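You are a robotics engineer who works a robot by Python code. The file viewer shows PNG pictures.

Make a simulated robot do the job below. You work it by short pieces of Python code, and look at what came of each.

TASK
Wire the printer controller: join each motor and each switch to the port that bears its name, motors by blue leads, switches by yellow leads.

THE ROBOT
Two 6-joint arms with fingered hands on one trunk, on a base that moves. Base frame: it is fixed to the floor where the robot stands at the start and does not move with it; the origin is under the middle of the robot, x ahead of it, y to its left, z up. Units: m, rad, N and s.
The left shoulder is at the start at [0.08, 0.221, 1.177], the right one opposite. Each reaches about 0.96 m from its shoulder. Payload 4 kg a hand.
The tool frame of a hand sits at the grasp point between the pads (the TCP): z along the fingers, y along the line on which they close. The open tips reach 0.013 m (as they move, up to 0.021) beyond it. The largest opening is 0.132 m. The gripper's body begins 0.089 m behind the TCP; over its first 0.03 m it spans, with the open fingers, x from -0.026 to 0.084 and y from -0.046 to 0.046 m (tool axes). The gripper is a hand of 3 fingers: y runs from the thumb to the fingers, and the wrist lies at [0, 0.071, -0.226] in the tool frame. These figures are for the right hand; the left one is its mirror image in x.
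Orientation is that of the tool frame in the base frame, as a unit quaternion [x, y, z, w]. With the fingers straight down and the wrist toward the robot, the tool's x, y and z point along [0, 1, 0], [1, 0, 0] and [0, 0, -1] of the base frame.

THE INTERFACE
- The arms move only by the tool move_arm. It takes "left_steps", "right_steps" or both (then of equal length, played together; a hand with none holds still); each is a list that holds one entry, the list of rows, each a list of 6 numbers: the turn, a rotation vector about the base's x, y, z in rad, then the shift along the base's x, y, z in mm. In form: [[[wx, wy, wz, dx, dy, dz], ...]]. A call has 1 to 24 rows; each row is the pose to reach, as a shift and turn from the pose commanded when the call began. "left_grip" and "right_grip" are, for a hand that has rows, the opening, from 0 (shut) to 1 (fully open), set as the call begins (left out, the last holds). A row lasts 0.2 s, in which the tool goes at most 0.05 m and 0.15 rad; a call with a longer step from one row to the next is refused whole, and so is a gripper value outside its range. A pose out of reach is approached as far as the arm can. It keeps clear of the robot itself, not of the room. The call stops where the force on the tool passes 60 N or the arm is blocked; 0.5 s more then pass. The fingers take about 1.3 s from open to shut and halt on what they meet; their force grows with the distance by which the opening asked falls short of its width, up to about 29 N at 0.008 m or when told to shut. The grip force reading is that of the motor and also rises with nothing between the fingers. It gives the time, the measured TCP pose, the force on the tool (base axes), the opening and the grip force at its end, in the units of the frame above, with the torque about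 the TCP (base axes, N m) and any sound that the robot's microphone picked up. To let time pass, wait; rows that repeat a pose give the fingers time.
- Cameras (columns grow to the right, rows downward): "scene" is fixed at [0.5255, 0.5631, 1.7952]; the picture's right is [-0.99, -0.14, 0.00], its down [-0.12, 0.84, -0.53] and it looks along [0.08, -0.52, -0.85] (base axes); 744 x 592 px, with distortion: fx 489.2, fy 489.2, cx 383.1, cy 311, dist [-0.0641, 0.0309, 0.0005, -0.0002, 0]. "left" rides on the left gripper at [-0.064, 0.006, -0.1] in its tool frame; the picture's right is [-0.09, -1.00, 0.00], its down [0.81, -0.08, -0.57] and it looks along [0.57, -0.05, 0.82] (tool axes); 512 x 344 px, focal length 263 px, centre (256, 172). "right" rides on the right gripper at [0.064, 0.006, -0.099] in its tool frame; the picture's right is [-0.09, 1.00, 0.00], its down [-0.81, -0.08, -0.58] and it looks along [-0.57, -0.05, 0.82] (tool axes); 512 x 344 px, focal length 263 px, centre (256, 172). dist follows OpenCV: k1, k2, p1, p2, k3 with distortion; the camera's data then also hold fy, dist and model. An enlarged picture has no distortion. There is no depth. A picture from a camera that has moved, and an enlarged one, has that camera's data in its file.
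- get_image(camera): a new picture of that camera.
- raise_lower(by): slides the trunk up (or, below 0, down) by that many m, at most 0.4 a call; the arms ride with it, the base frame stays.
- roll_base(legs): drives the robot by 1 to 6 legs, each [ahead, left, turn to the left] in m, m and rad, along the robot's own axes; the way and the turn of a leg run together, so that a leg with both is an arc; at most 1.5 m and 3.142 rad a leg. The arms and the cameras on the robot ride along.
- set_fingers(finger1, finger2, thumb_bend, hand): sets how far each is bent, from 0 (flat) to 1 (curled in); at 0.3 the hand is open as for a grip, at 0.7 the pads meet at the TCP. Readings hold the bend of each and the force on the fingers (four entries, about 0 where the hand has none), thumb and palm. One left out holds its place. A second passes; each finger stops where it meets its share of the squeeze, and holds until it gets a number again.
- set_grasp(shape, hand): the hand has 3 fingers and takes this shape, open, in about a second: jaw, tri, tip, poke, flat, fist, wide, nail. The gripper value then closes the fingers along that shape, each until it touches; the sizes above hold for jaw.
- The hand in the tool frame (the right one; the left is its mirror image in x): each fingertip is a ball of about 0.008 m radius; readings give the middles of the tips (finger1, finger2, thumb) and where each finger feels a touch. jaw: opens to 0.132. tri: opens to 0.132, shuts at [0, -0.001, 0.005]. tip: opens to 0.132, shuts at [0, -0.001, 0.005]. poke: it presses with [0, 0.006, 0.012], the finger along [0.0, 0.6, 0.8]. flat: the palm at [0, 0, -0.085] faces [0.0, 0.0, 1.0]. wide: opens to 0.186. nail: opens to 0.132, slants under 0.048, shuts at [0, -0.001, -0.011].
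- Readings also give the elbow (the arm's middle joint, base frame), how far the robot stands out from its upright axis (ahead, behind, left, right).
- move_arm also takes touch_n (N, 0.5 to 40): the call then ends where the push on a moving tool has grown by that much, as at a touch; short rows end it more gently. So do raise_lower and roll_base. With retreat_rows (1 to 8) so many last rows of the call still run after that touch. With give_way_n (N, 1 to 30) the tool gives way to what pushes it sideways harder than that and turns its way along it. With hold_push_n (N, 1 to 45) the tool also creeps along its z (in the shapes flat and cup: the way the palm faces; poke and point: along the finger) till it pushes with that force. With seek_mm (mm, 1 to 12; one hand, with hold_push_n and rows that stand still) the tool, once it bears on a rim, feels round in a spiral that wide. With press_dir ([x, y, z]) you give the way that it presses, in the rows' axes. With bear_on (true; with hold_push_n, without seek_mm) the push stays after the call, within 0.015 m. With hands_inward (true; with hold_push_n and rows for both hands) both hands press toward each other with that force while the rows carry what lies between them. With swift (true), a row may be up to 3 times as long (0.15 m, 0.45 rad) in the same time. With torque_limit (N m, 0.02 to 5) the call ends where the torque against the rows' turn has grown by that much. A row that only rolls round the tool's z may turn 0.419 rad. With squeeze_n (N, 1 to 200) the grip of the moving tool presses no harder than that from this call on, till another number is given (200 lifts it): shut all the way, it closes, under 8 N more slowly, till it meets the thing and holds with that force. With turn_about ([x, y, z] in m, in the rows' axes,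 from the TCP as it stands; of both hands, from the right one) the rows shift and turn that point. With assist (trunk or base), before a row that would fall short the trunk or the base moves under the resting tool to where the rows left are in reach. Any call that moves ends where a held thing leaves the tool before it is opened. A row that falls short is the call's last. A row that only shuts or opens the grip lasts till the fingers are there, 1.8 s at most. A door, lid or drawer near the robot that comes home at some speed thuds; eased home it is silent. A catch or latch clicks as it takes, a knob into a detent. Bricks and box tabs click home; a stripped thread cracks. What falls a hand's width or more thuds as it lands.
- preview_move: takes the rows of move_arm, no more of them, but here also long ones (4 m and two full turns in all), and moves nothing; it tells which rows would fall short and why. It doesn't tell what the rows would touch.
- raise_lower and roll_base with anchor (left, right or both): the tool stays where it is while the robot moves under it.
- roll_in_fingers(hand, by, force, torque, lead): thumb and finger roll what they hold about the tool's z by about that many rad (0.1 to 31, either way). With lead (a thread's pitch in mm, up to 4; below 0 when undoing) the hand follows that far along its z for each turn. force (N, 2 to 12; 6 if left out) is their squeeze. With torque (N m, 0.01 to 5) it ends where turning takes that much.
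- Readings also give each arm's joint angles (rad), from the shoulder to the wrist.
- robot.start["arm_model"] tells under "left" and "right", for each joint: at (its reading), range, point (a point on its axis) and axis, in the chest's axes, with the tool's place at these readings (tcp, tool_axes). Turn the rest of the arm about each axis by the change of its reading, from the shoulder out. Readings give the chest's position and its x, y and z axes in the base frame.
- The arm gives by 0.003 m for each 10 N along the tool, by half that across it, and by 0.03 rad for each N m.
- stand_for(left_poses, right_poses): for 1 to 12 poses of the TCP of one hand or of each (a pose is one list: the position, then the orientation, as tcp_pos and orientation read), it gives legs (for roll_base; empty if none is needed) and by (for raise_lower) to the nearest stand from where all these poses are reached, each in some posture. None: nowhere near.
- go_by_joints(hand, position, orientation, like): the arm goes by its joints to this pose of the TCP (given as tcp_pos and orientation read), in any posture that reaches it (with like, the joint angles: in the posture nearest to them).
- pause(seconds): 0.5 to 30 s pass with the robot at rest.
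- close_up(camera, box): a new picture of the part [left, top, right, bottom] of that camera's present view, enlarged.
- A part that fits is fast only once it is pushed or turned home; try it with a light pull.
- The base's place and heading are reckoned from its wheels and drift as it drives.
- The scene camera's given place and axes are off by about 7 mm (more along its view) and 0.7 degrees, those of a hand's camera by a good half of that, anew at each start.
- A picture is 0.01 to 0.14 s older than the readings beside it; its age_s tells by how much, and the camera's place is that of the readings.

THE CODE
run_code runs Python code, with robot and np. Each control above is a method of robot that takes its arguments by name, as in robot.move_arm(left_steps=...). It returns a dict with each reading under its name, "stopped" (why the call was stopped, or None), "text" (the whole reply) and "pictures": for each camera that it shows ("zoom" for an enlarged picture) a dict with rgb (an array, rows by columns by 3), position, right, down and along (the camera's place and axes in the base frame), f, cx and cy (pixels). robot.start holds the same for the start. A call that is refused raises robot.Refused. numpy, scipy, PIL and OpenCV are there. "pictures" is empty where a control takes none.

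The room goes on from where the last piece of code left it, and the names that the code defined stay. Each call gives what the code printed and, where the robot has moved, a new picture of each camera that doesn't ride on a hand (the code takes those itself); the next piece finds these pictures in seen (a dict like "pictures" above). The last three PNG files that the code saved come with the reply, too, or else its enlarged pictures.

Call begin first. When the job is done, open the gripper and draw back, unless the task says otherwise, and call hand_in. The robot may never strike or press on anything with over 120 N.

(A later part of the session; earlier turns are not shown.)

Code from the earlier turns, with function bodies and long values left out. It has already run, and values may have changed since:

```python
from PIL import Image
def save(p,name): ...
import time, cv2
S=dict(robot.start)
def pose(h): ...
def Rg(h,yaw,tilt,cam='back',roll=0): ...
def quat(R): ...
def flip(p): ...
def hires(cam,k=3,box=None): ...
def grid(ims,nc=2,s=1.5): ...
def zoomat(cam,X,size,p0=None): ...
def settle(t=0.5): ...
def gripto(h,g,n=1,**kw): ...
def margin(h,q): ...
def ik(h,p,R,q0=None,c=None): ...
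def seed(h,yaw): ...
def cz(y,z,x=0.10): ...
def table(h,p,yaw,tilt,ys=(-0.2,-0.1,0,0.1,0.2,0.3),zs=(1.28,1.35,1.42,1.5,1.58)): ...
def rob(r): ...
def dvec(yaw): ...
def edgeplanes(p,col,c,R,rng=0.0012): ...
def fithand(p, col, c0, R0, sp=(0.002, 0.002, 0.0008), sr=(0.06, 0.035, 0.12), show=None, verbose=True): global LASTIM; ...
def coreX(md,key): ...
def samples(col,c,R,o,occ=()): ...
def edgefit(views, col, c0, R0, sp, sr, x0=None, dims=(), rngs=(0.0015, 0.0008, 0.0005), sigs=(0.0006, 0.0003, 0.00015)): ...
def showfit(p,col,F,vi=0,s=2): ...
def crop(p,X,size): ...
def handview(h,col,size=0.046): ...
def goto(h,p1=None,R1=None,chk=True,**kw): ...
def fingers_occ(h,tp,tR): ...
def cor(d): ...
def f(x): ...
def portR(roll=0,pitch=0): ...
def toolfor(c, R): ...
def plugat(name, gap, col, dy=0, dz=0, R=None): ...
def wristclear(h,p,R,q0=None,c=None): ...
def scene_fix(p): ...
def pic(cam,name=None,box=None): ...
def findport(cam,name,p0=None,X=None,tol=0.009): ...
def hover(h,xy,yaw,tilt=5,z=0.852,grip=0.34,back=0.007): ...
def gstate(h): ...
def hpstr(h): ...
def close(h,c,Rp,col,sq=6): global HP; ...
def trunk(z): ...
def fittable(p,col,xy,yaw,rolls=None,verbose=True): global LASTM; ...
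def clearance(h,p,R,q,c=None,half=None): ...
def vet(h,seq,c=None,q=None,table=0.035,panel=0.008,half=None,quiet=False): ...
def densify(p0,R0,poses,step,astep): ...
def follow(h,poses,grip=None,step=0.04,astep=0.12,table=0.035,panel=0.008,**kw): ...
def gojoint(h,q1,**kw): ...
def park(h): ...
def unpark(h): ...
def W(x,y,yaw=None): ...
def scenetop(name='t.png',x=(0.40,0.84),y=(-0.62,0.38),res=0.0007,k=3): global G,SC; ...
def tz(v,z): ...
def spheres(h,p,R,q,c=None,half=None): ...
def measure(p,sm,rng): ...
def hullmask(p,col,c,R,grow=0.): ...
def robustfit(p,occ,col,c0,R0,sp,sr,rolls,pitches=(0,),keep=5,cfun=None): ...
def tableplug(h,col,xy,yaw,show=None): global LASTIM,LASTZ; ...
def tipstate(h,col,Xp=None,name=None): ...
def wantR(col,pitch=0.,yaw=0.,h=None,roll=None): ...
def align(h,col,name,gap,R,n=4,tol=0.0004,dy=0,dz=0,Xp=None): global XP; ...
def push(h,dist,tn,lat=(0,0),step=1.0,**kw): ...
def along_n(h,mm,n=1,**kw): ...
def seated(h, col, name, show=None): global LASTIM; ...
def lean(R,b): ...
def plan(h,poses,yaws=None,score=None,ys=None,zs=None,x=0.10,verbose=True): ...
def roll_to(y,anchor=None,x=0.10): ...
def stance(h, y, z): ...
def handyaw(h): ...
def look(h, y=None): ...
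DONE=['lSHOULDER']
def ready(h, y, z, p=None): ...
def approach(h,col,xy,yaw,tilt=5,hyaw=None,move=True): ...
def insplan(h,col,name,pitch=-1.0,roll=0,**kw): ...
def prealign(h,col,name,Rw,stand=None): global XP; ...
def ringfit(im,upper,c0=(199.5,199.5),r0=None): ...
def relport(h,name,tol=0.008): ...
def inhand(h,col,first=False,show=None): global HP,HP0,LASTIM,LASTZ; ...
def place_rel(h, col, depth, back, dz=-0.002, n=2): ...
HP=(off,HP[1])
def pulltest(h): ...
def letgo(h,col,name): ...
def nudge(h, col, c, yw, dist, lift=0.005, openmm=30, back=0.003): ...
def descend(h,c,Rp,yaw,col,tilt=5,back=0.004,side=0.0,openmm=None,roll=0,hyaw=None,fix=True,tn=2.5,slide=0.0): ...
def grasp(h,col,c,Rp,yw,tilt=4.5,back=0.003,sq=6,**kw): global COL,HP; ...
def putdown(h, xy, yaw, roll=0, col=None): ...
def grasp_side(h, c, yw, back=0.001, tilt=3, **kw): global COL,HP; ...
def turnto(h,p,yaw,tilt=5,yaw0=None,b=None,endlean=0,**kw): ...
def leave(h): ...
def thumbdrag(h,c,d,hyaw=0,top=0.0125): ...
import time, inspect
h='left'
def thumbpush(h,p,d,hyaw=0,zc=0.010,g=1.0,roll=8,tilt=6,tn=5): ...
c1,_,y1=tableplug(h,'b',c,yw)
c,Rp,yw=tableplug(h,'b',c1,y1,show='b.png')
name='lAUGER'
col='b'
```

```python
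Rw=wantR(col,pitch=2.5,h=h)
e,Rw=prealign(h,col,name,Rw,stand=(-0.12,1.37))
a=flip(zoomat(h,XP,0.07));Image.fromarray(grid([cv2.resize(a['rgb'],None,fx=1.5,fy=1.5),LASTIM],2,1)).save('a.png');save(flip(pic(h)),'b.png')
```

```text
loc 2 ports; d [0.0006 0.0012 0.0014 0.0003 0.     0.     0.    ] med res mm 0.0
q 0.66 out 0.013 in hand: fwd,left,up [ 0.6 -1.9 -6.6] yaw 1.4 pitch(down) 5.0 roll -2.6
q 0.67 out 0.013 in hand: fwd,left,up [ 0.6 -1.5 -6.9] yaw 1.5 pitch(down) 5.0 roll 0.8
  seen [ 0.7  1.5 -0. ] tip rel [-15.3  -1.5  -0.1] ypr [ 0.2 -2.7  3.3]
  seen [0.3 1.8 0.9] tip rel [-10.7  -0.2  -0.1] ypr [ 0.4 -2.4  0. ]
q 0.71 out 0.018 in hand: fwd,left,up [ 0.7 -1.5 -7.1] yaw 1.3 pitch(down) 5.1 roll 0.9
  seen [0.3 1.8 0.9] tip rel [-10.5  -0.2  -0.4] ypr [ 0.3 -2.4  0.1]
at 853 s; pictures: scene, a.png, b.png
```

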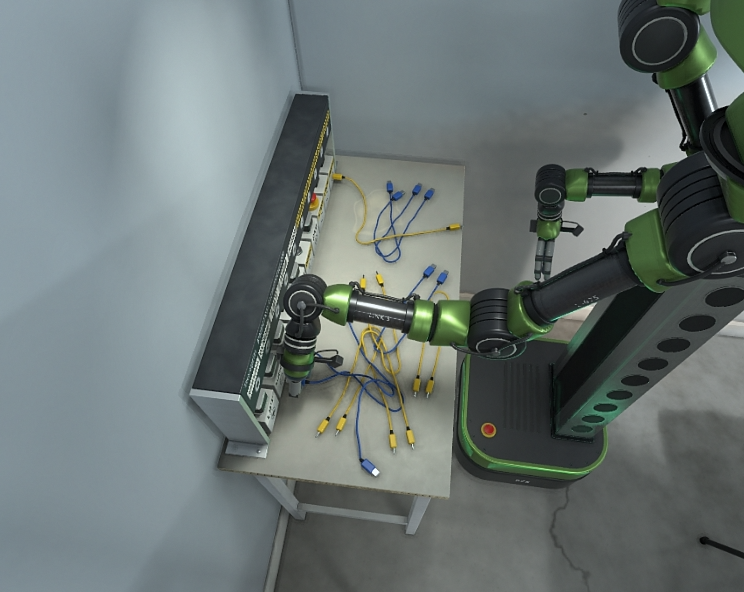

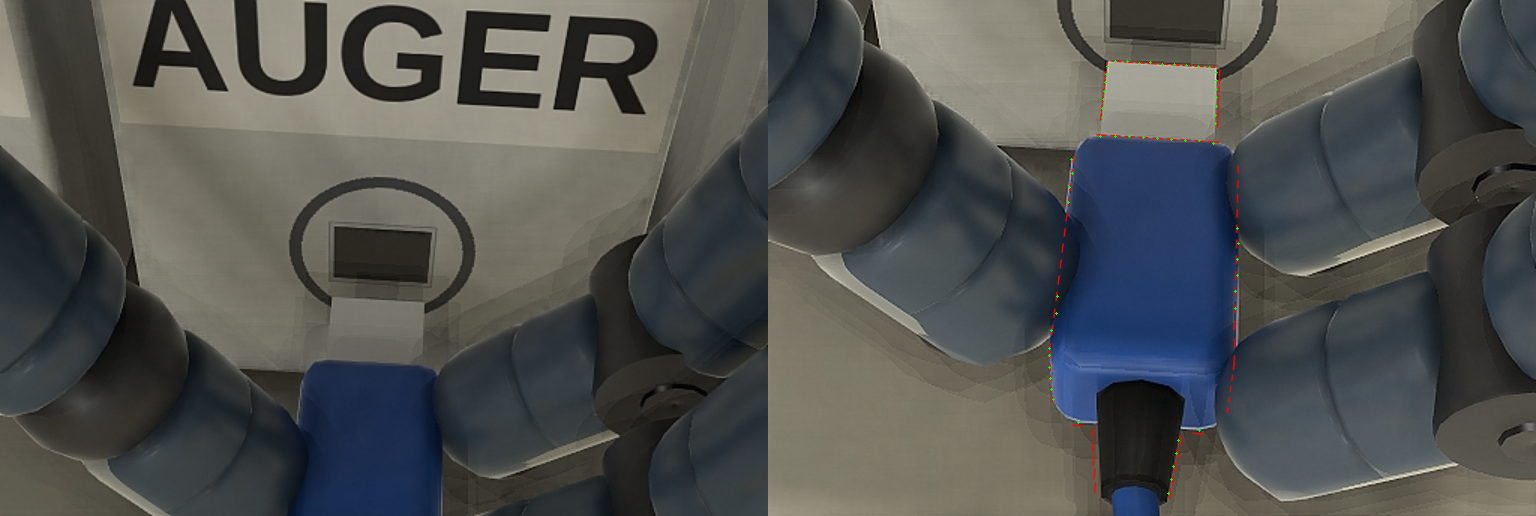

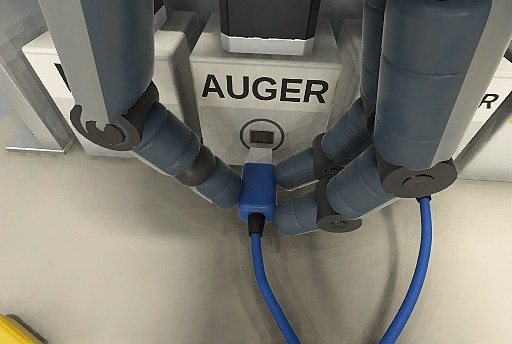

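```python
r,e=push(h,20,4,lat=-e[1:]*700)
if e[0]>0.0015:
    gripto(h,0.0,squeeze_n=10)
    r,e=push(h,9,8,step=.6)
a=flip(zoomat(h,XP-portR()[:,0]*0.012,0.07));save(a,'a.png')
```

```text
push stop [] tip [ 2.7  0.4 -0.2] F [-1.96, -0.34, 0.21] ff [3.5, 3.0, 0.0, 0.1, 6.4, 0.1] w 0.0126 touch [[-0.0099, 0.0103, 0.0053], [0.0111, 0.0094, 0.0043], [0.0003, -0.0066, 0.0039]]
push stop [] tip [6.5 0.2 0.8] F [-4.54, -0.06, 1.78] ff [5.3, 5.4, 0.1, 0.0, 10.3, 0.1] w 0.0116 touch [[-0.0116, 0.0093, 0.0057], [0.0108, 0.0091, 0.0043], [-0.0001, -0.0083, 0.0044]]
at 862 s; pictures: scene, a.png
```

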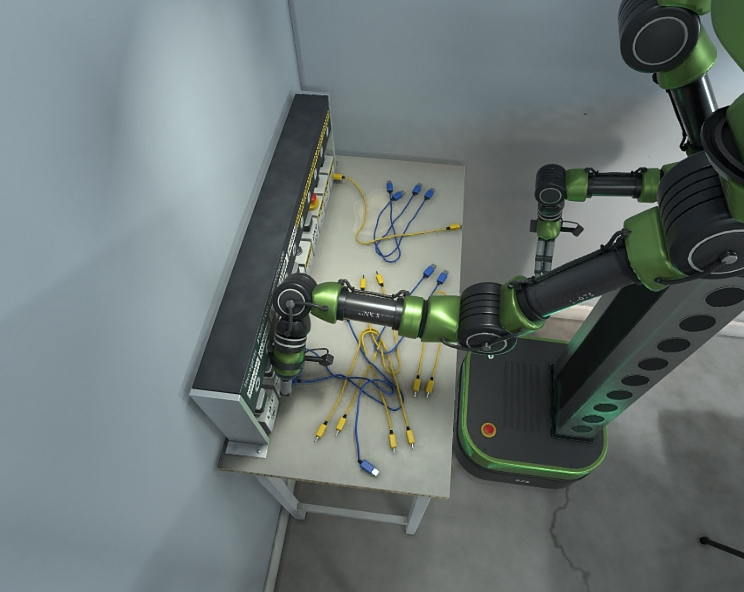

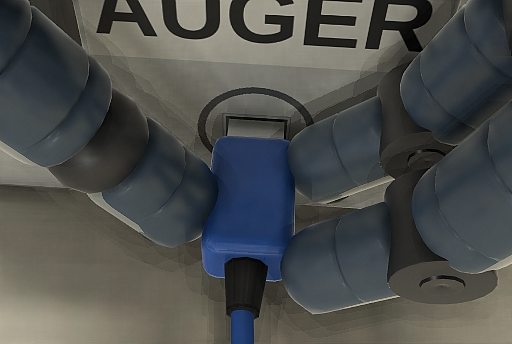

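```python
def regrip(h,col,depth,back=0.0072):
    global HP
    along_n(h,-0.8);gripto(h,(21 if col=='b' else 17)/132);settle()
    off=place_rel(h,col,depth,back)
    gripto(h,0.0,squeeze_n=10);gripto(h,0.0,squeeze_n=16);settle();HP=(off,HP[1]);gstate(h)
def home(h,n=2,tn=13):
    for i in range(n):
        r,e=push(h,13 if i==0 else 5,tn if i==0 else 8,step=.5)
        if 'snap' in r['text']: return True
        if -np.array(S[h+'_mean force'])@portR()[:,0]>15: break
    return False
regrip(h,col,0.006)
a=flip(zoomat(h,XP-portR()[:,0]*0.012,0.07))
ok=home(h);print(ok)
b=flip(zoomat(h,XP-portR()[:,0]*0.012,0.07));Image.fromarray(grid([a['rgb'],b['rgb']],2,1.4)).save('a.png')
```

```text
t 869.1 w 0.0078 ff [6.1, 9.0, 0.0, 0.0, 16.1, 0.0] tips [[-0.0114, 0.0125, 0.0046], [0.0122, 0.0167, 0.0058], [0.0001, -0.0122, 0.004]] touch [[-0.0117, 0.0064, 0.0044], [0.0104, 0.0095, 0.0063], [0.0001, -0.0056, 0.0039]]
push stop ['heard: snap'] tip [13.4 -0.1 -0.3] F [-3.9, -0.35, 0.45] ff [6.8, 9.6, 0.0, 0.0, 16.5, 0.0] w 0.0077 touch [[-0.0105, 0.0065, 0.004], [0.011, 0.0109, 0.0061], [0.0, -0.0068, 0.004]]
True
at 875 s; pictures: scene, a.png
```

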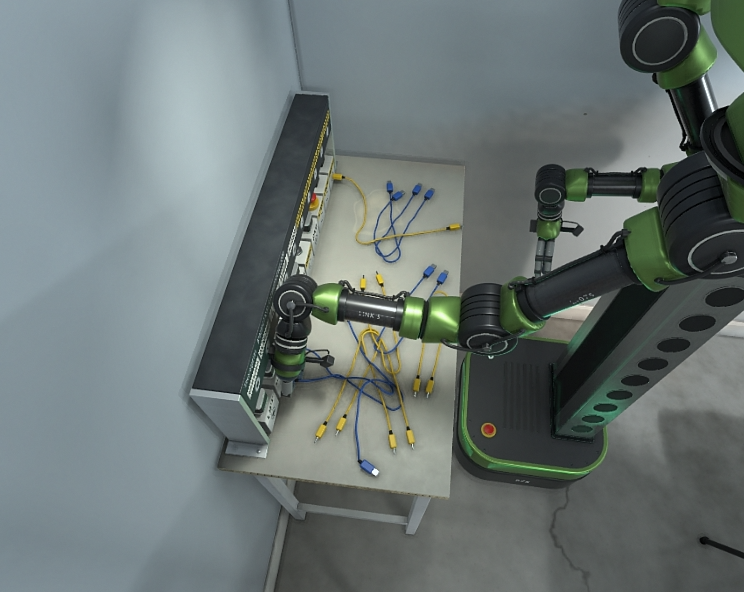

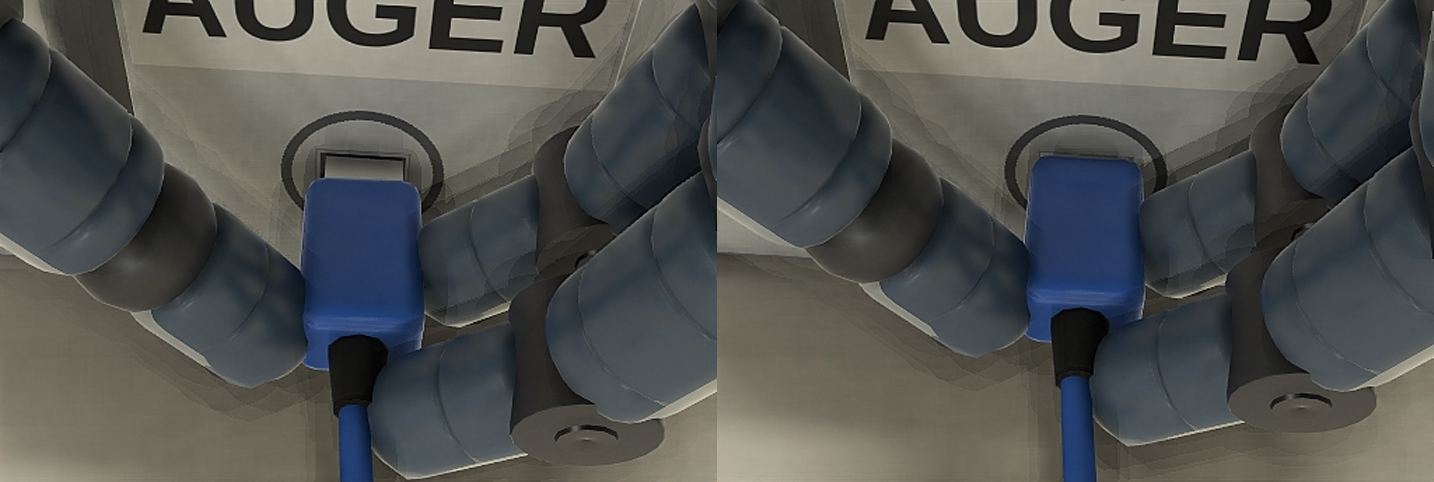

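```python
if pulltest(h):
    letgo(h,col,name);leave(h)
print(DONE,S['robot x, y, heading'],S['chest position'])
scenetop('t.png')
```

```text
pull [-2.4, -0.9, -0.2, 2.4]
['lSHOULDER', 'lEMPTY', 'lAUGER'] [0.0977, -0.1209, -0.001] [0.0941, -0.1196, 1.5297]
at 897 s; pictures: scene, t.png
```

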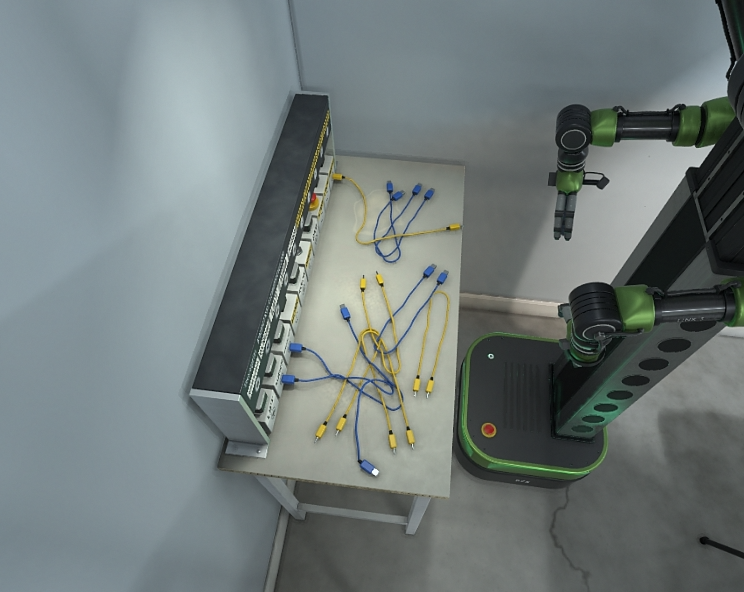

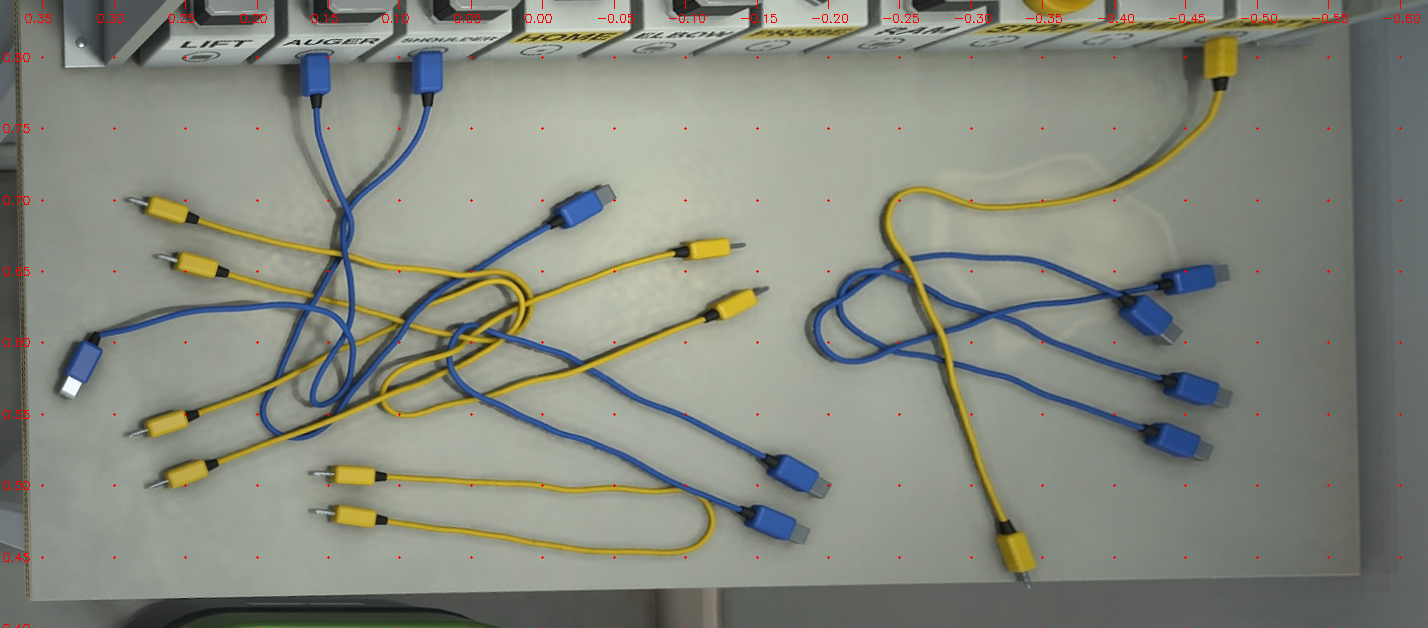

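```python
h='right'
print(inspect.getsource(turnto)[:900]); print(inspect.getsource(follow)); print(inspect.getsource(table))
for xy,yaw in (((0.452,-0.331),-165),((0.73,-0.02),-240),((0.73,-0.02),-230),((0.73,-0.06),-220)):
    try: plan(h,[(np.r_[xy,z],Rg(h,yaw,5)) for z in(0.815,0.86,0.9)],yaw)
    except Exception as e: print(xy,yaw,e)
for xy,yaw in (((0.452,-0.331),195),((0.73,-0.02),90),((0.73,-0.02),60),((0.73,-0.06),120)):
    try: plan('left',[(np.r_[xy,z],Rg('left',yaw,5)) for z in(0.815,0.86,0.9)],yaw)
    except Exception as e: print(xy,yaw,e)
```

```text
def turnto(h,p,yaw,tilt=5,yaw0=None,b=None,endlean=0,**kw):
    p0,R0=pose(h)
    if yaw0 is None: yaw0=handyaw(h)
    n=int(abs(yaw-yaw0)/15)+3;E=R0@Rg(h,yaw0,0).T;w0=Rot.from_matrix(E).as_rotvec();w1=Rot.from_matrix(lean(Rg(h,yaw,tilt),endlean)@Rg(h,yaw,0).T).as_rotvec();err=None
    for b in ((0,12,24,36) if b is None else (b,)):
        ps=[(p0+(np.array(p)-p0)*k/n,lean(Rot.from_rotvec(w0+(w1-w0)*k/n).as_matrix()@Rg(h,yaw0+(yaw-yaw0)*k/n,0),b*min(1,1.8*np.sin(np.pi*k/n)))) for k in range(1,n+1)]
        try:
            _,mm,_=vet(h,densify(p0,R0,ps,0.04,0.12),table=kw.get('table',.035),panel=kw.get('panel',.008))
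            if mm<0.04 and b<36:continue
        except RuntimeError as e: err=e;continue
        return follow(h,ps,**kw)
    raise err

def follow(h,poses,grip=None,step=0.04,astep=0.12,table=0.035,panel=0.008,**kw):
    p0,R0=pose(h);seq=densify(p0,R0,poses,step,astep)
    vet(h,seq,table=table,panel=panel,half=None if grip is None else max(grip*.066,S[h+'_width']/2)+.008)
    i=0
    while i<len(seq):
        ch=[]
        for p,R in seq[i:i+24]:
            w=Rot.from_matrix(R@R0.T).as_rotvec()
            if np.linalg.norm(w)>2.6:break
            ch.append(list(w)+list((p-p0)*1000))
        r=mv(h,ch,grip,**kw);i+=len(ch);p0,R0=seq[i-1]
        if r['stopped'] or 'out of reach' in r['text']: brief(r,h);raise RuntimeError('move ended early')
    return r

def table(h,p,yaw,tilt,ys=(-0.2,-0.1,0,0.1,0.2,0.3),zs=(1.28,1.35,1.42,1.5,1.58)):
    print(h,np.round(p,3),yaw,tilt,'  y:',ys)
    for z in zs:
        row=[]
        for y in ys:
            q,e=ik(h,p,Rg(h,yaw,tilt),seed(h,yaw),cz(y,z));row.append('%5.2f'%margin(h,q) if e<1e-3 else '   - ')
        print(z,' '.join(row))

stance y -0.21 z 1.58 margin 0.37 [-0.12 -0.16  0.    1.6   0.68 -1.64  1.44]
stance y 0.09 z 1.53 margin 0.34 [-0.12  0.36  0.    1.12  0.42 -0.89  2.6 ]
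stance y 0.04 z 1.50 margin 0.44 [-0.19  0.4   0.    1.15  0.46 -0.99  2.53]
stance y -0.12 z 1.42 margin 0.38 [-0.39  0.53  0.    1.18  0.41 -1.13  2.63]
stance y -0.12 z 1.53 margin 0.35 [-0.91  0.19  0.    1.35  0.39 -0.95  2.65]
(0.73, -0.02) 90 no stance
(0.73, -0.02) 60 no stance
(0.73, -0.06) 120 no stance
at 897 s; pictures: none, as the robot has not moved
```

```python
c,Rp,yw=approach(h,'y',(0.452,-0.331),-165)
if yw>0: yw-=360
Image.fromarray(LASTIM).save('a.png');save(flip(pic(h)),'b.png')
```

```text
stance y -0.21 z 1.58 margin 0.36 [-0.1  -0.17  0.    1.61  0.67 -1.65  1.42]
loc 7 ports; d [-0.0002  0.0024  0.0016 -0.0001  0.0007  0.0004  0.001 ] med res mm 0.011
table fit q 0.84 out 0.000 [ 0.4521 -0.3364  0.8087] yaw,pitch(down),roll [-159.4    0.2    6.7]
at 919 s; pictures: scene, a.png, b.png
```

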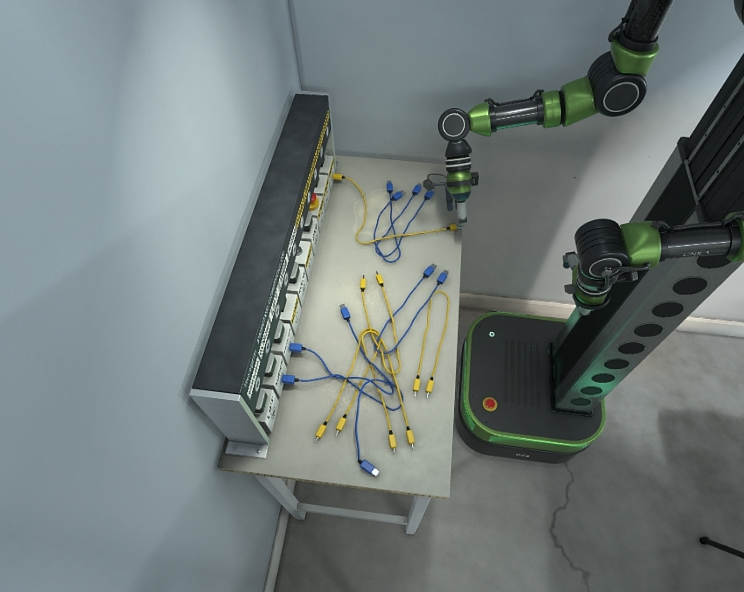

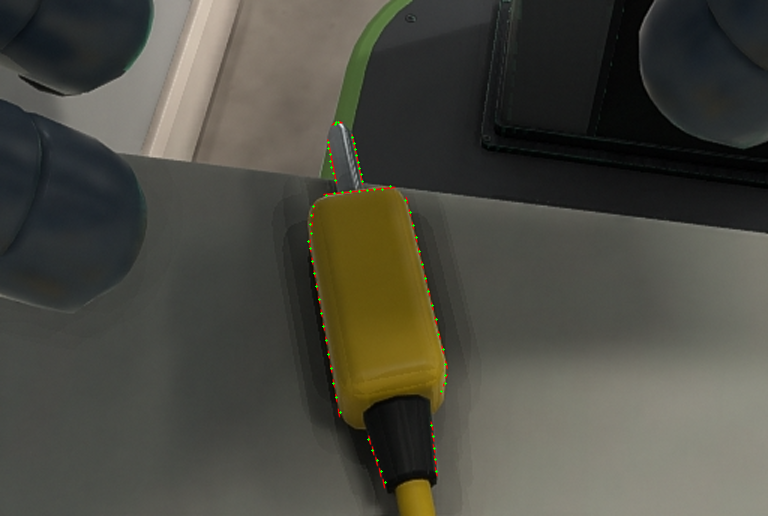

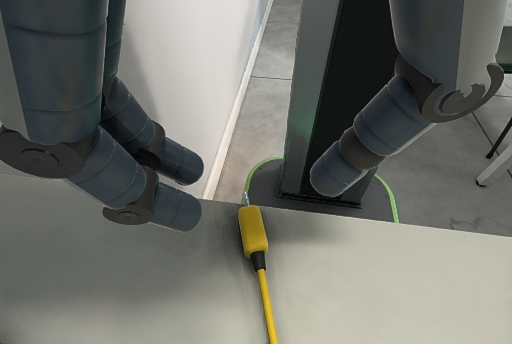

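```python
grasp(h,'y',c,Rp,yw)
follow(h,[([0.46,-0.33,0.90],Rg(h,yw,5))],step=0.015,table=0.02)
table(h,np.array([0.55,-0.16,0.94]),-195,5,zs=(1.5,1.54,1.58))
table(h,np.array([0.66,-0.07,0.92]),-220,5,zs=(1.5,1.54,1.58))
table(h,np.array([0.73,-0.03,0.82]),-238,5,zs=(1.5,1.54,1.58))
```

```text
down: err [-0.6  0. ] z-TZ 12.7 F [-0.31, 0.39, 1.52] [1.9, 0.0, 0.1, 0.0, 0.0, 0.0] touched
t 932.9 w 0.01 ff [2.9, 2.8, 0.0, 0.0, 5.8, 0.1] tips [[0.0124, 0.0135, 0.0043], [-0.0118, 0.0124, 0.0051], [-0.0006, -0.0128, 0.0039]] touch [[0.009, 0.0073, 0.0053], [-0.0107, 0.0051, 0.0044], [-0.0011, -0.0054, 0.0039]]
q 0.67 out 0.000 in hand: fwd,left,up [ 1.3 -0.5 -6.2] yaw -2.6 pitch(down) 5.2 roll 4.5
right [ 0.55 -0.16  0.94] -195 5   y: (-0.2, -0.1, 0, 0.1, 0.2, 0.3)
1.5  0.65  0.51  0.34  0.18  0.05    - 
1.54  0.74  0.60  0.43  0.27  0.14  0.07
1.58  0.81  0.69  0.52  0.36  0.23  0.18
right [ 0.66 -0.07  0.92] -220 5   y: (-0.2, -0.1, 0, 0.1, 0.2, 0.3)
1.5  0.24  0.40  0.58  0.68  0.57  0.48
1.54  0.30  0.46  0.65  0.78  0.66  0.57
1.58  0.38  0.54  0.73  0.88  0.76  0.67
right [ 0.73 -0.03  0.82] -238 5   y: (-0.2, -0.1, 0, 0.1, 0.2, 0.3)
1.5    -   0.03  0.39  0.59  0.57  0.41
1.54    -     -   0.02  0.29  0.27    - 
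1.58    -     -     -     -     -     -
at 935 s; pictures: scene, a.png
```

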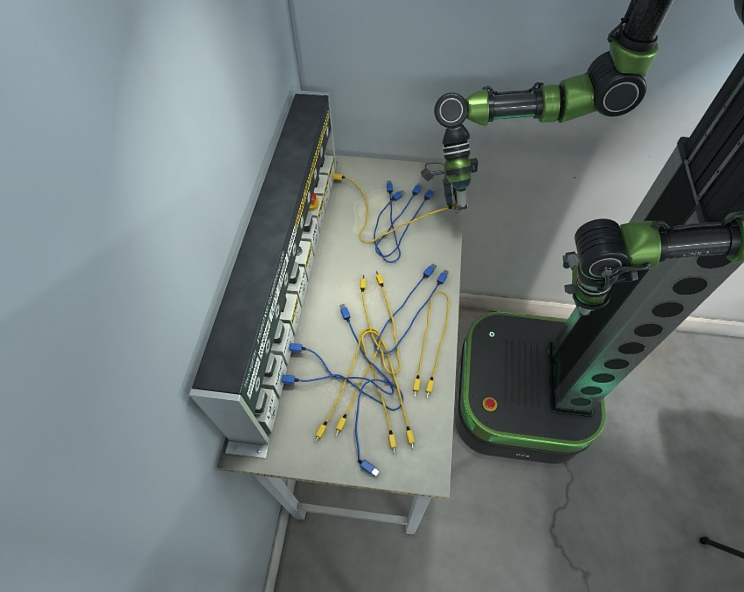

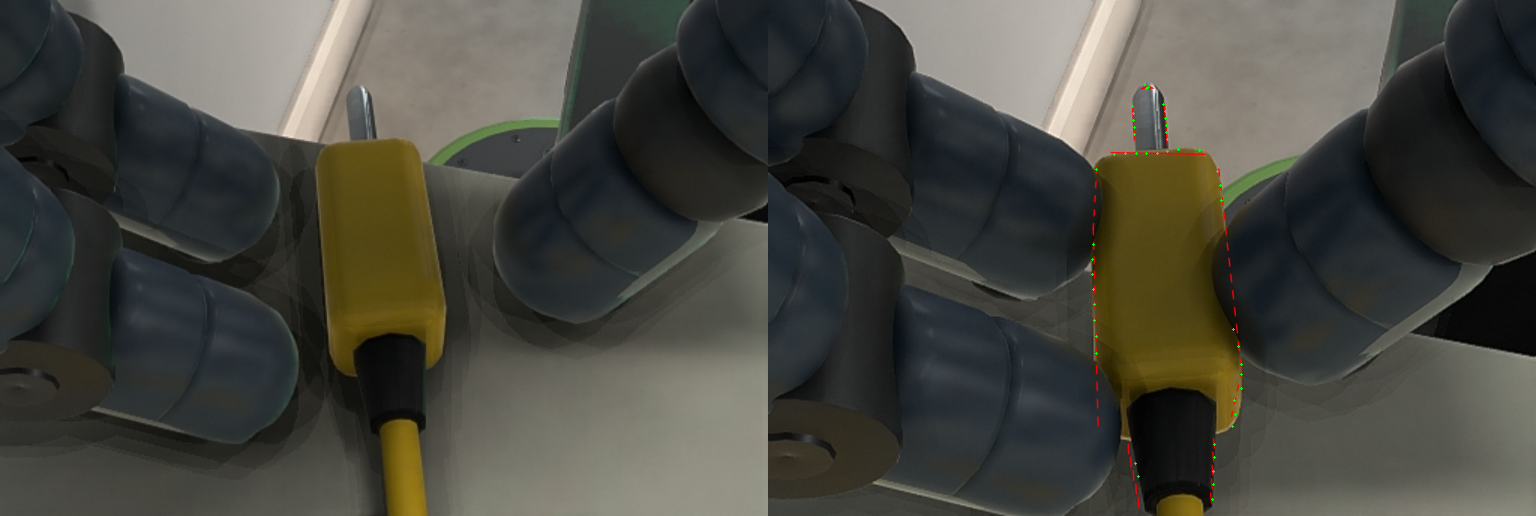

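```python
turnto(h,[0.53,-0.18,0.95],-195,5,step=0.02,astep=0.08)
turnto(h,[0.64,-0.08,0.94],-218,5,step=0.02,astep=0.08)
stance(h,0.14,1.50)
turnto(h,[0.725,-0.035,0.885],-250,5,step=0.02,astep=0.08,panel=0.004)
settle();gstate(h);print(S[h+'_joint angles'])
scenetop('t.png')
```

```text
t 953.6 w 0.0097 ff [2.1, 1.8, 0.1, 0.1, 3.9, 0.0] tips [[0.0124, 0.0135, 0.0043], [-0.0118, 0.0124, 0.0051], [0.0004, -0.0145, 0.0045]] touch [[0.0096, 0.0077, 0.0053], [-0.0109, 0.0062, 0.0049], [-0.0001, -0.0071, 0.0038]]
[0.007, 0.295, 0.0, 1.258, 0.365, -0.934, 2.698]
at 954 s; pictures: scene, t.png
```

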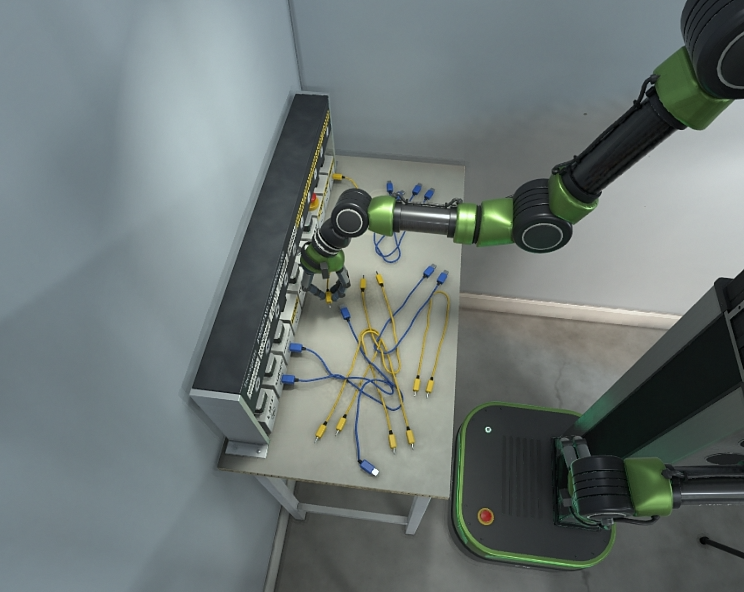

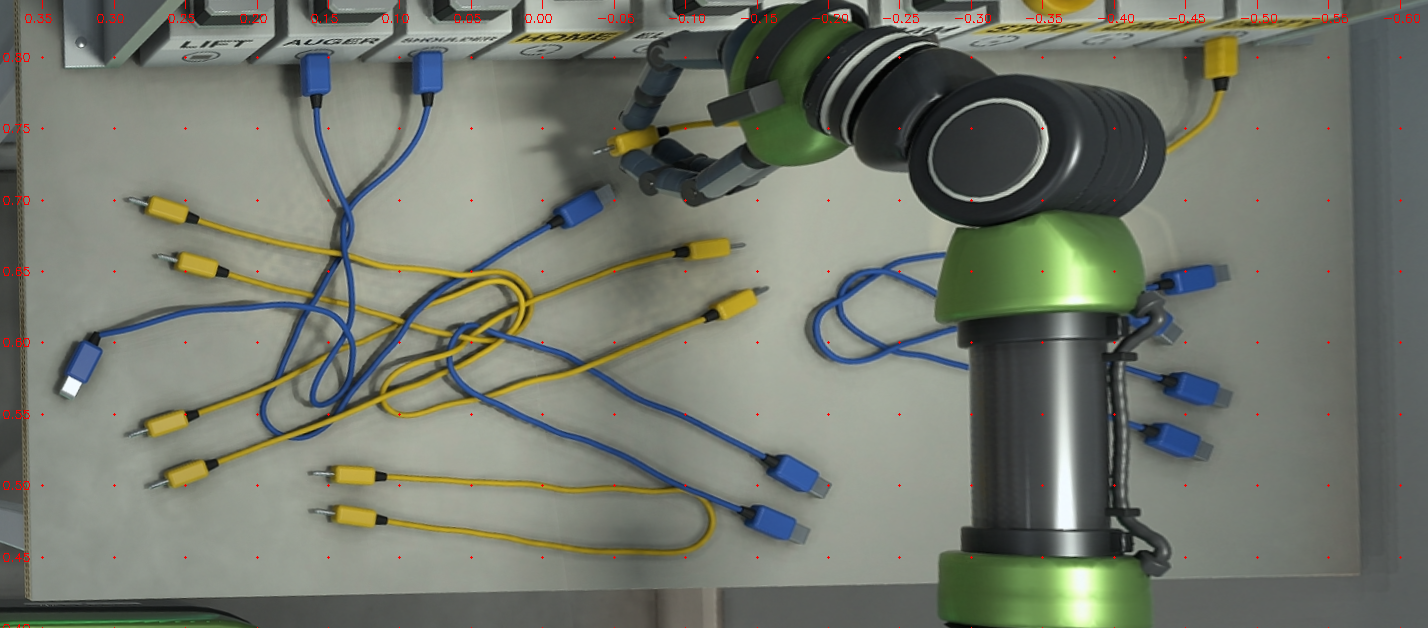

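```python
look(h)
xy,yy=W(0.733,0.003,-255)
inhand(h,'y')
try:
    c,Rp,yw=putdown(h,xy,yy)
except Exception as e: print('ERR',e)
save(flip(pic(h)),'b.png');scenetop('t.png')
```

```text
numpy/_core/fromnumeric.py:3860: RuntimeWarning: Mean of empty slice.
  return _methods._mean(a, axis=axis, dtype=dtype,
numpy/_core/_methods.py:144: RuntimeWarning: invalid value encountered in scalar divide
  ret = ret.dtype.type(ret / rcount)
loc 0 ports; d [0. 0. 0. 0. 0. 0. 0.] med res mm nan
q 0.72 out 0.000 in hand: fwd,left,up [ 1.7 -0.8 -6.3] yaw -3.2 pitch(down) 5.0 roll 5.0
table fit q 0.78 out 0.000 [ 0.7281 -0.003   0.8087] yaw,pitch(down),roll [95.4  0.4 -6.6]
at 966 s; pictures: scene, b.png, t.png
```

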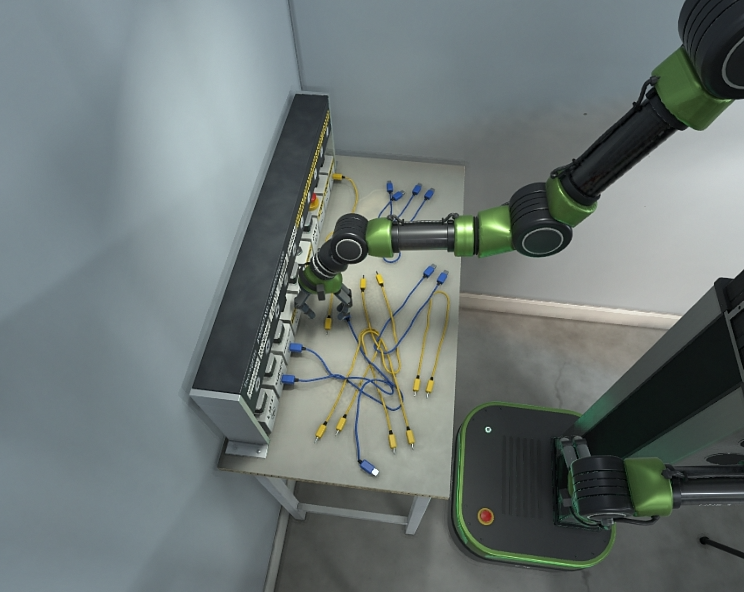

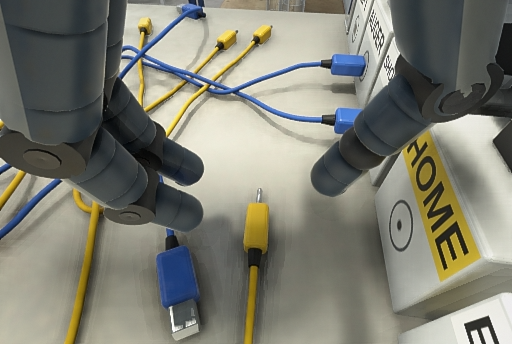

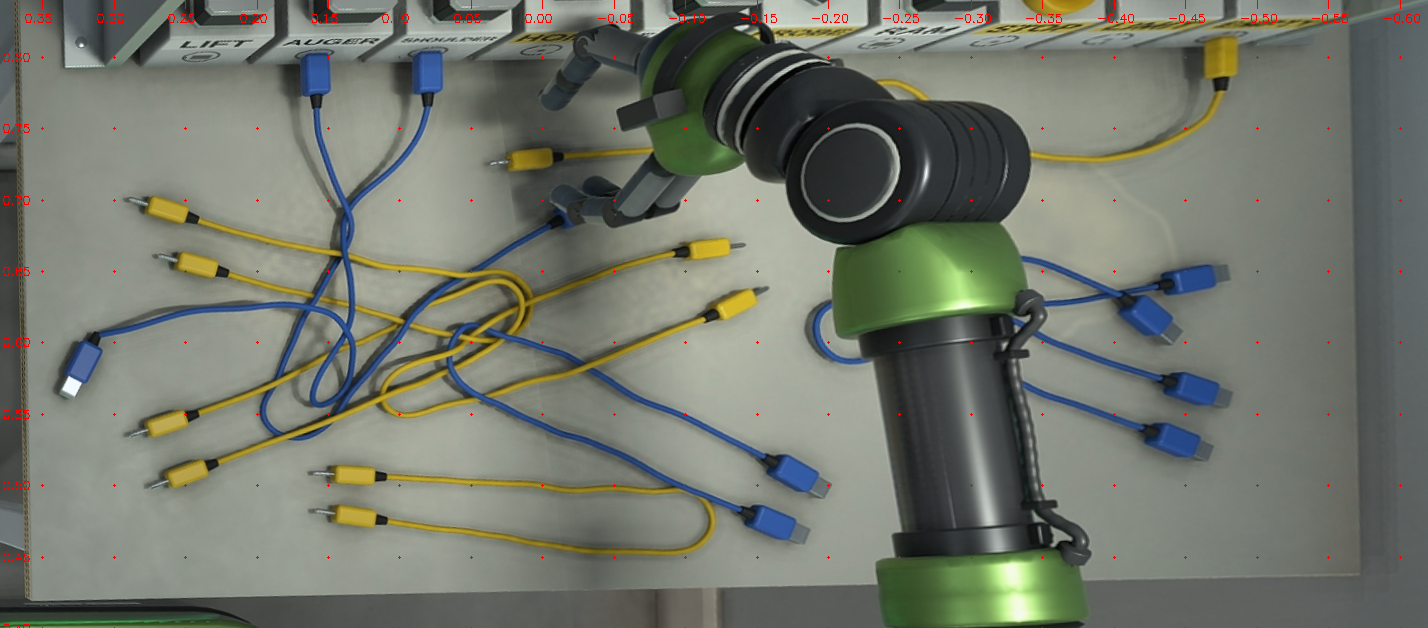

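```python
tp,tR=pose(h)
follow(h,[([tp[0]-0.01,tp[1],0.90],tR)],table=0.02,panel=0.002)
turnto(h,[0.62,-0.12,0.98],-180,5)
stance(h,-0.1,1.56)
turnto(h,[0.60,-0.33,0.98],-125,5)
stance(h,-0.21,1.56)
settle();save(flip(hires(h,2)),'b.png');scenetop('t.png')
```

```text
Traceback (most recent call last):
  File "code117", line 5, in <module>
    turnto(h,[0.60,-0.33,0.98],-125,5)
    ~~~~~~^^^^^^^^^^^^^^^^^^^^^^^^^^^^
  File "code94", line 13, in turnto
    raise err
  File "code94", line 9, in turnto
    _,mm,_=vet(h,densify(p0,R0,ps,0.04,0.12),table=kw.get('table',.035),panel=kw.get('panel',.008))
           ~~~^^^^^^^^^^^^^^^^^^^^^^^^^^^^^^^^^^^^^^^^^^^^^^^^^^^^^^^^^^^^^^^^^^^^^^^^^^^^^^^^^^^^^
  File "code61", line 23, in vet
    if e>0.003 or np.abs(q1-q).max()>0.7: raise RuntimeError('unreachable %s %s e=%.4f q=%s'%(h,p.round(3),e,q1.round(2)))
                                          ^^^^^^^^^^^^^^^^^^^^^^^^^^^^^^^^^^^^^^^^^^^^^^^^^^^^^^^^^^^^^^^^^^^^^^^^^^^^^^^^
RuntimeError: unreachable right [ 0.601 -0.316  0.98 ] e=0.0386 q=[ 0.05  0.18  0.    1.55  0.4  -2.01  0.74]
at 980 s; pictures: scene
```

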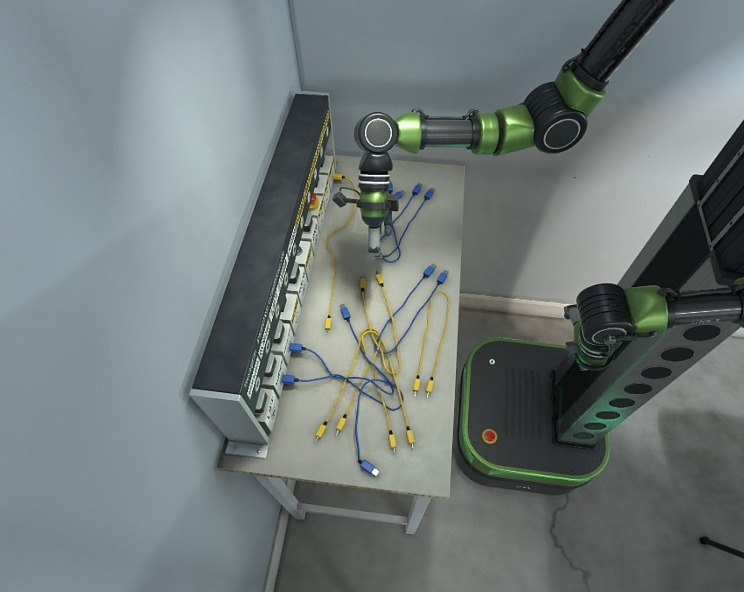

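```python
for xy,yaw in (((0.617,-0.42),-125),((0.645,-0.455),-80),((0.567,-0.457),-105),((0.532,-0.445),-105)):
    print(xy,yaw)
    for b in (0,6,12):
        out=[]
        for x in (0.10,):
          for y in (-0.21,-0.1,0.0,0.1):
            best=(-9,0)
            for z in (1.42,1.46,1.5,1.54,1.58):
                m=9
                for zz in (0.815,0.86):
                    q,e=ik(h,np.r_[xy,zz],lean(Rg(h,yaw,4),b),seed(h,yaw),cz(y,z,x));m=min(m,margin(h,q) if e<1e-3 else -9)
                best=max(best,(round(float(m),2),z))
            out.append((y,best))
        print('  lean',b,out)
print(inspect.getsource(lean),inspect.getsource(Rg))
scenetop('t.png',x=(0.48,0.72),y=(-0.52,-0.15),res=0.0003)
```

```text
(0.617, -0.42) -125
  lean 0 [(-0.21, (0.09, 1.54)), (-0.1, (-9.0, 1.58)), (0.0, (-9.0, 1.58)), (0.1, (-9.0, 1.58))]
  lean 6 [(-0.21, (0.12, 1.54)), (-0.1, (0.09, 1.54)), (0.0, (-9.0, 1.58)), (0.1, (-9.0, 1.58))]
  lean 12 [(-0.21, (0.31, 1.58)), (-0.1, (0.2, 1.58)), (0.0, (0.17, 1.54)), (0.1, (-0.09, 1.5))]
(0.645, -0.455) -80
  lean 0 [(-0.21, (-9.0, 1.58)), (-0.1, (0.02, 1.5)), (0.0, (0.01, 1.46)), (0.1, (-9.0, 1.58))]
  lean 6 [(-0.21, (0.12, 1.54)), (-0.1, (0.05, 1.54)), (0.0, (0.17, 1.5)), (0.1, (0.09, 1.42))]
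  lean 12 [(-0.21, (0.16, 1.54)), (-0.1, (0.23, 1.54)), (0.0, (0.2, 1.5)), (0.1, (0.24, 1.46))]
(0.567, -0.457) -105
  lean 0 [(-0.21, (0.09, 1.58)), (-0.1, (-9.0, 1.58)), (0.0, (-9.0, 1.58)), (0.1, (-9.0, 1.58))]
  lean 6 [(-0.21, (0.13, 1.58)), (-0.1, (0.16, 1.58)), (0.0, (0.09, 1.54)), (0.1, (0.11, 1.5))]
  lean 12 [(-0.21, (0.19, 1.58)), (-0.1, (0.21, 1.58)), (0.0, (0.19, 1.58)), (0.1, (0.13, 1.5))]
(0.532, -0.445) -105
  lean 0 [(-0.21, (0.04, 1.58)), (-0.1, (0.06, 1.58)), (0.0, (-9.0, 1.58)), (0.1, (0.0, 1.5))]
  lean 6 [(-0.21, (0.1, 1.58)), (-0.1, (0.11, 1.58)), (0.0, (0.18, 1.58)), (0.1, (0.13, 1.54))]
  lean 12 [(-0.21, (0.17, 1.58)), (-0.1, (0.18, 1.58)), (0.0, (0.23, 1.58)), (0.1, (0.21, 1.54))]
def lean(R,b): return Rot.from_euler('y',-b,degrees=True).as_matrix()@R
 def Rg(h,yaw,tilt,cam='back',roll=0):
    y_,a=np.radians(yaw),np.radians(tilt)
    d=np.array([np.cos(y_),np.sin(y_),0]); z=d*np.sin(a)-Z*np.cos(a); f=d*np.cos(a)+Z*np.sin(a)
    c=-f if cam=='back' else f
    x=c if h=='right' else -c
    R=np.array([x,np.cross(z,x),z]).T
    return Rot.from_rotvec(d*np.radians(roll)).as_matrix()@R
at 980 s; pictures: t.png
```

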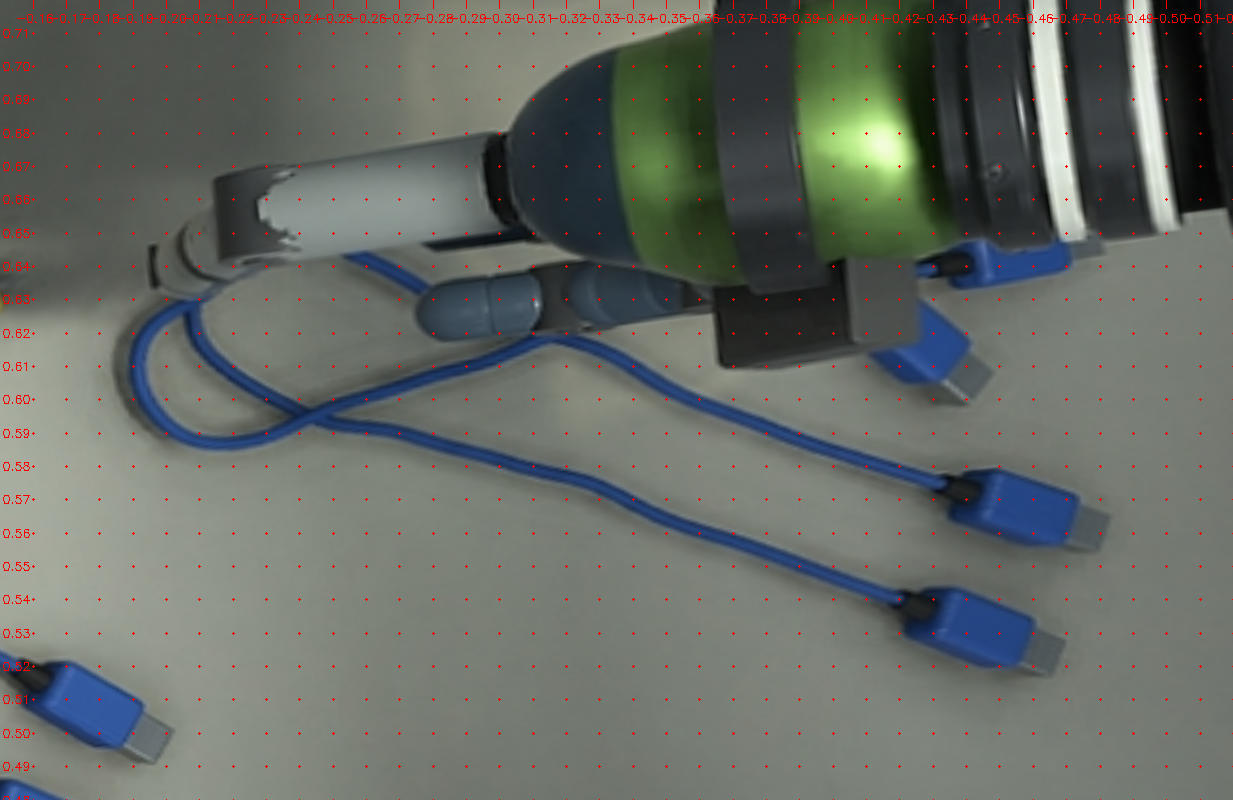

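```python
for xy,yaw in (((0.617,-0.42),-125),((0.645,-0.455),-80),((0.567,-0.457),-105),((0.532,-0.445),-105)):
    table('left',np.r_[xy,0.815],yaw,4,ys=(-0.21,-0.15),zs=(1.28,1.32,1.36,1.42,1.5))
    print(robot.stand_for(left_poses=[list(np.r_[xy,0.815])+list(quat(Rg('left',yaw,4)))])['text'][:200])
turnto(h,[0.56,-0.30,0.95],-170,5)
settle();save(flip(hires(h,2)),'b.png')
```

```text
left [ 0.617 -0.42   0.815] -125 4   y: (-0.21, -0.15)
1.28  0.04  0.13
1.32  0.05  0.14
1.36  0.06  0.16
1.42  0.07  0.20
1.5  0.12    - 
legs: [[0.075, -0.075, 0.0]]
by: -0.3
left [ 0.645 -0.455  0.815] -80 4   y: (-0.21, -0.15)
1.28  0.66  0.42
1.32  0.67  0.21
1.36  0.52    - 
1.42  0.10    - 
1.5    -     - 
legs: [[0.075, -0.15, 0.0]]
by: -0.4
left [ 0.567 -0.457  0.815] -105 4   y: (-0.21, -0.15)
1.28  0.54  0.64
1.32  0.58  0.68
1.36  0.63  0.65
1.42  0.72  0.35
1.5  0.23    - 
legs: [[0.075, -0.075, 0.0]]
by: -0.4
left [ 0.532 -0.445  0.815] -105 4   y: (-0.21, -0.15)
1.28  0.56  0.65
1.32  0.60  0.69
1.36  0.65  0.75
1.42  0.73  0.59
1.5  0.51    - 
legs: [[0.0, -0.075, 0.0]]
by: -0.4
at 982 s; pictures: scene, b.png
```

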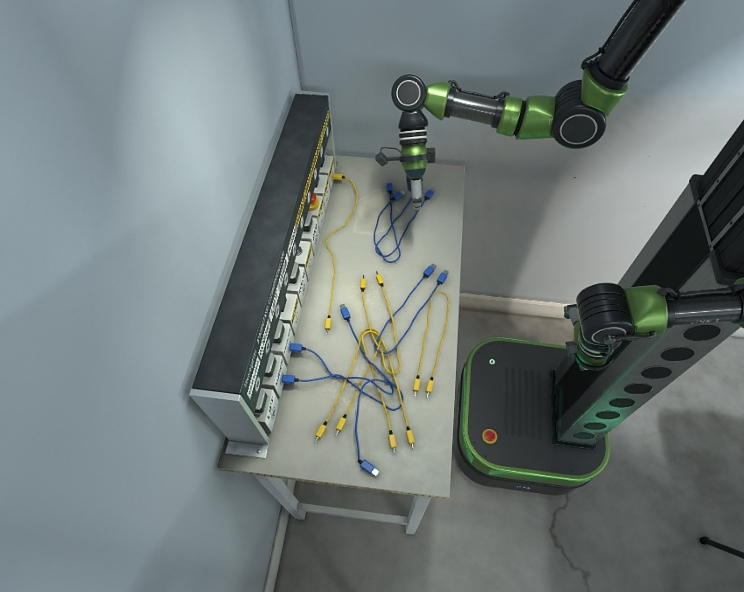

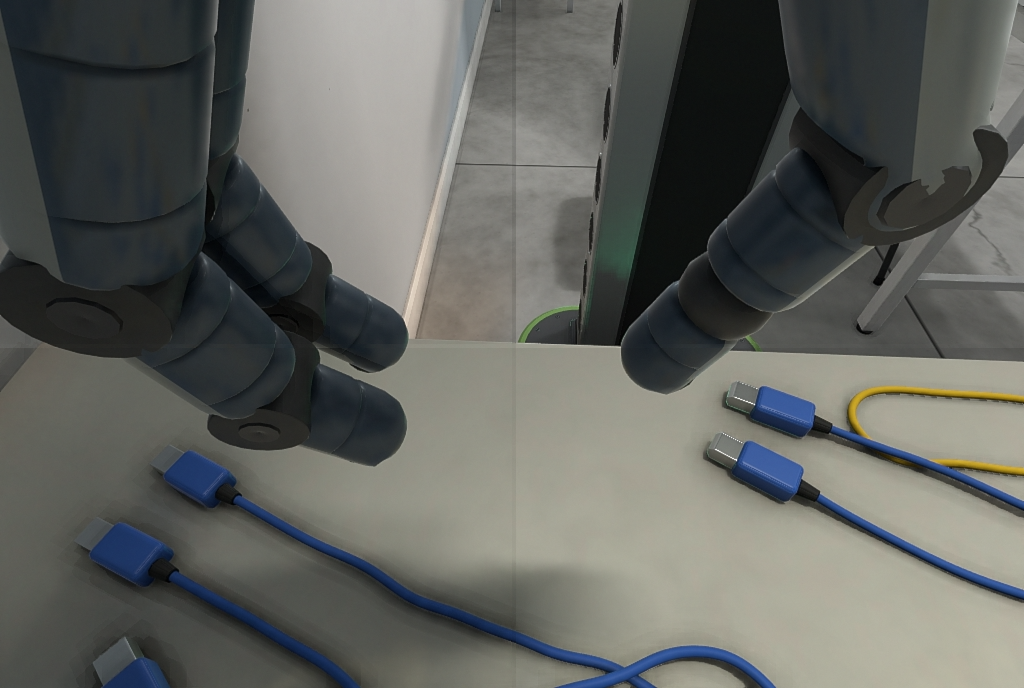

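```python
turnto(h,[0.655,-0.31,0.93],-172,0,panel=0.004)
settle();save(flip(hires(h,3)),'b.png')
```

```text
at 984 s; pictures: scene, b.png
```

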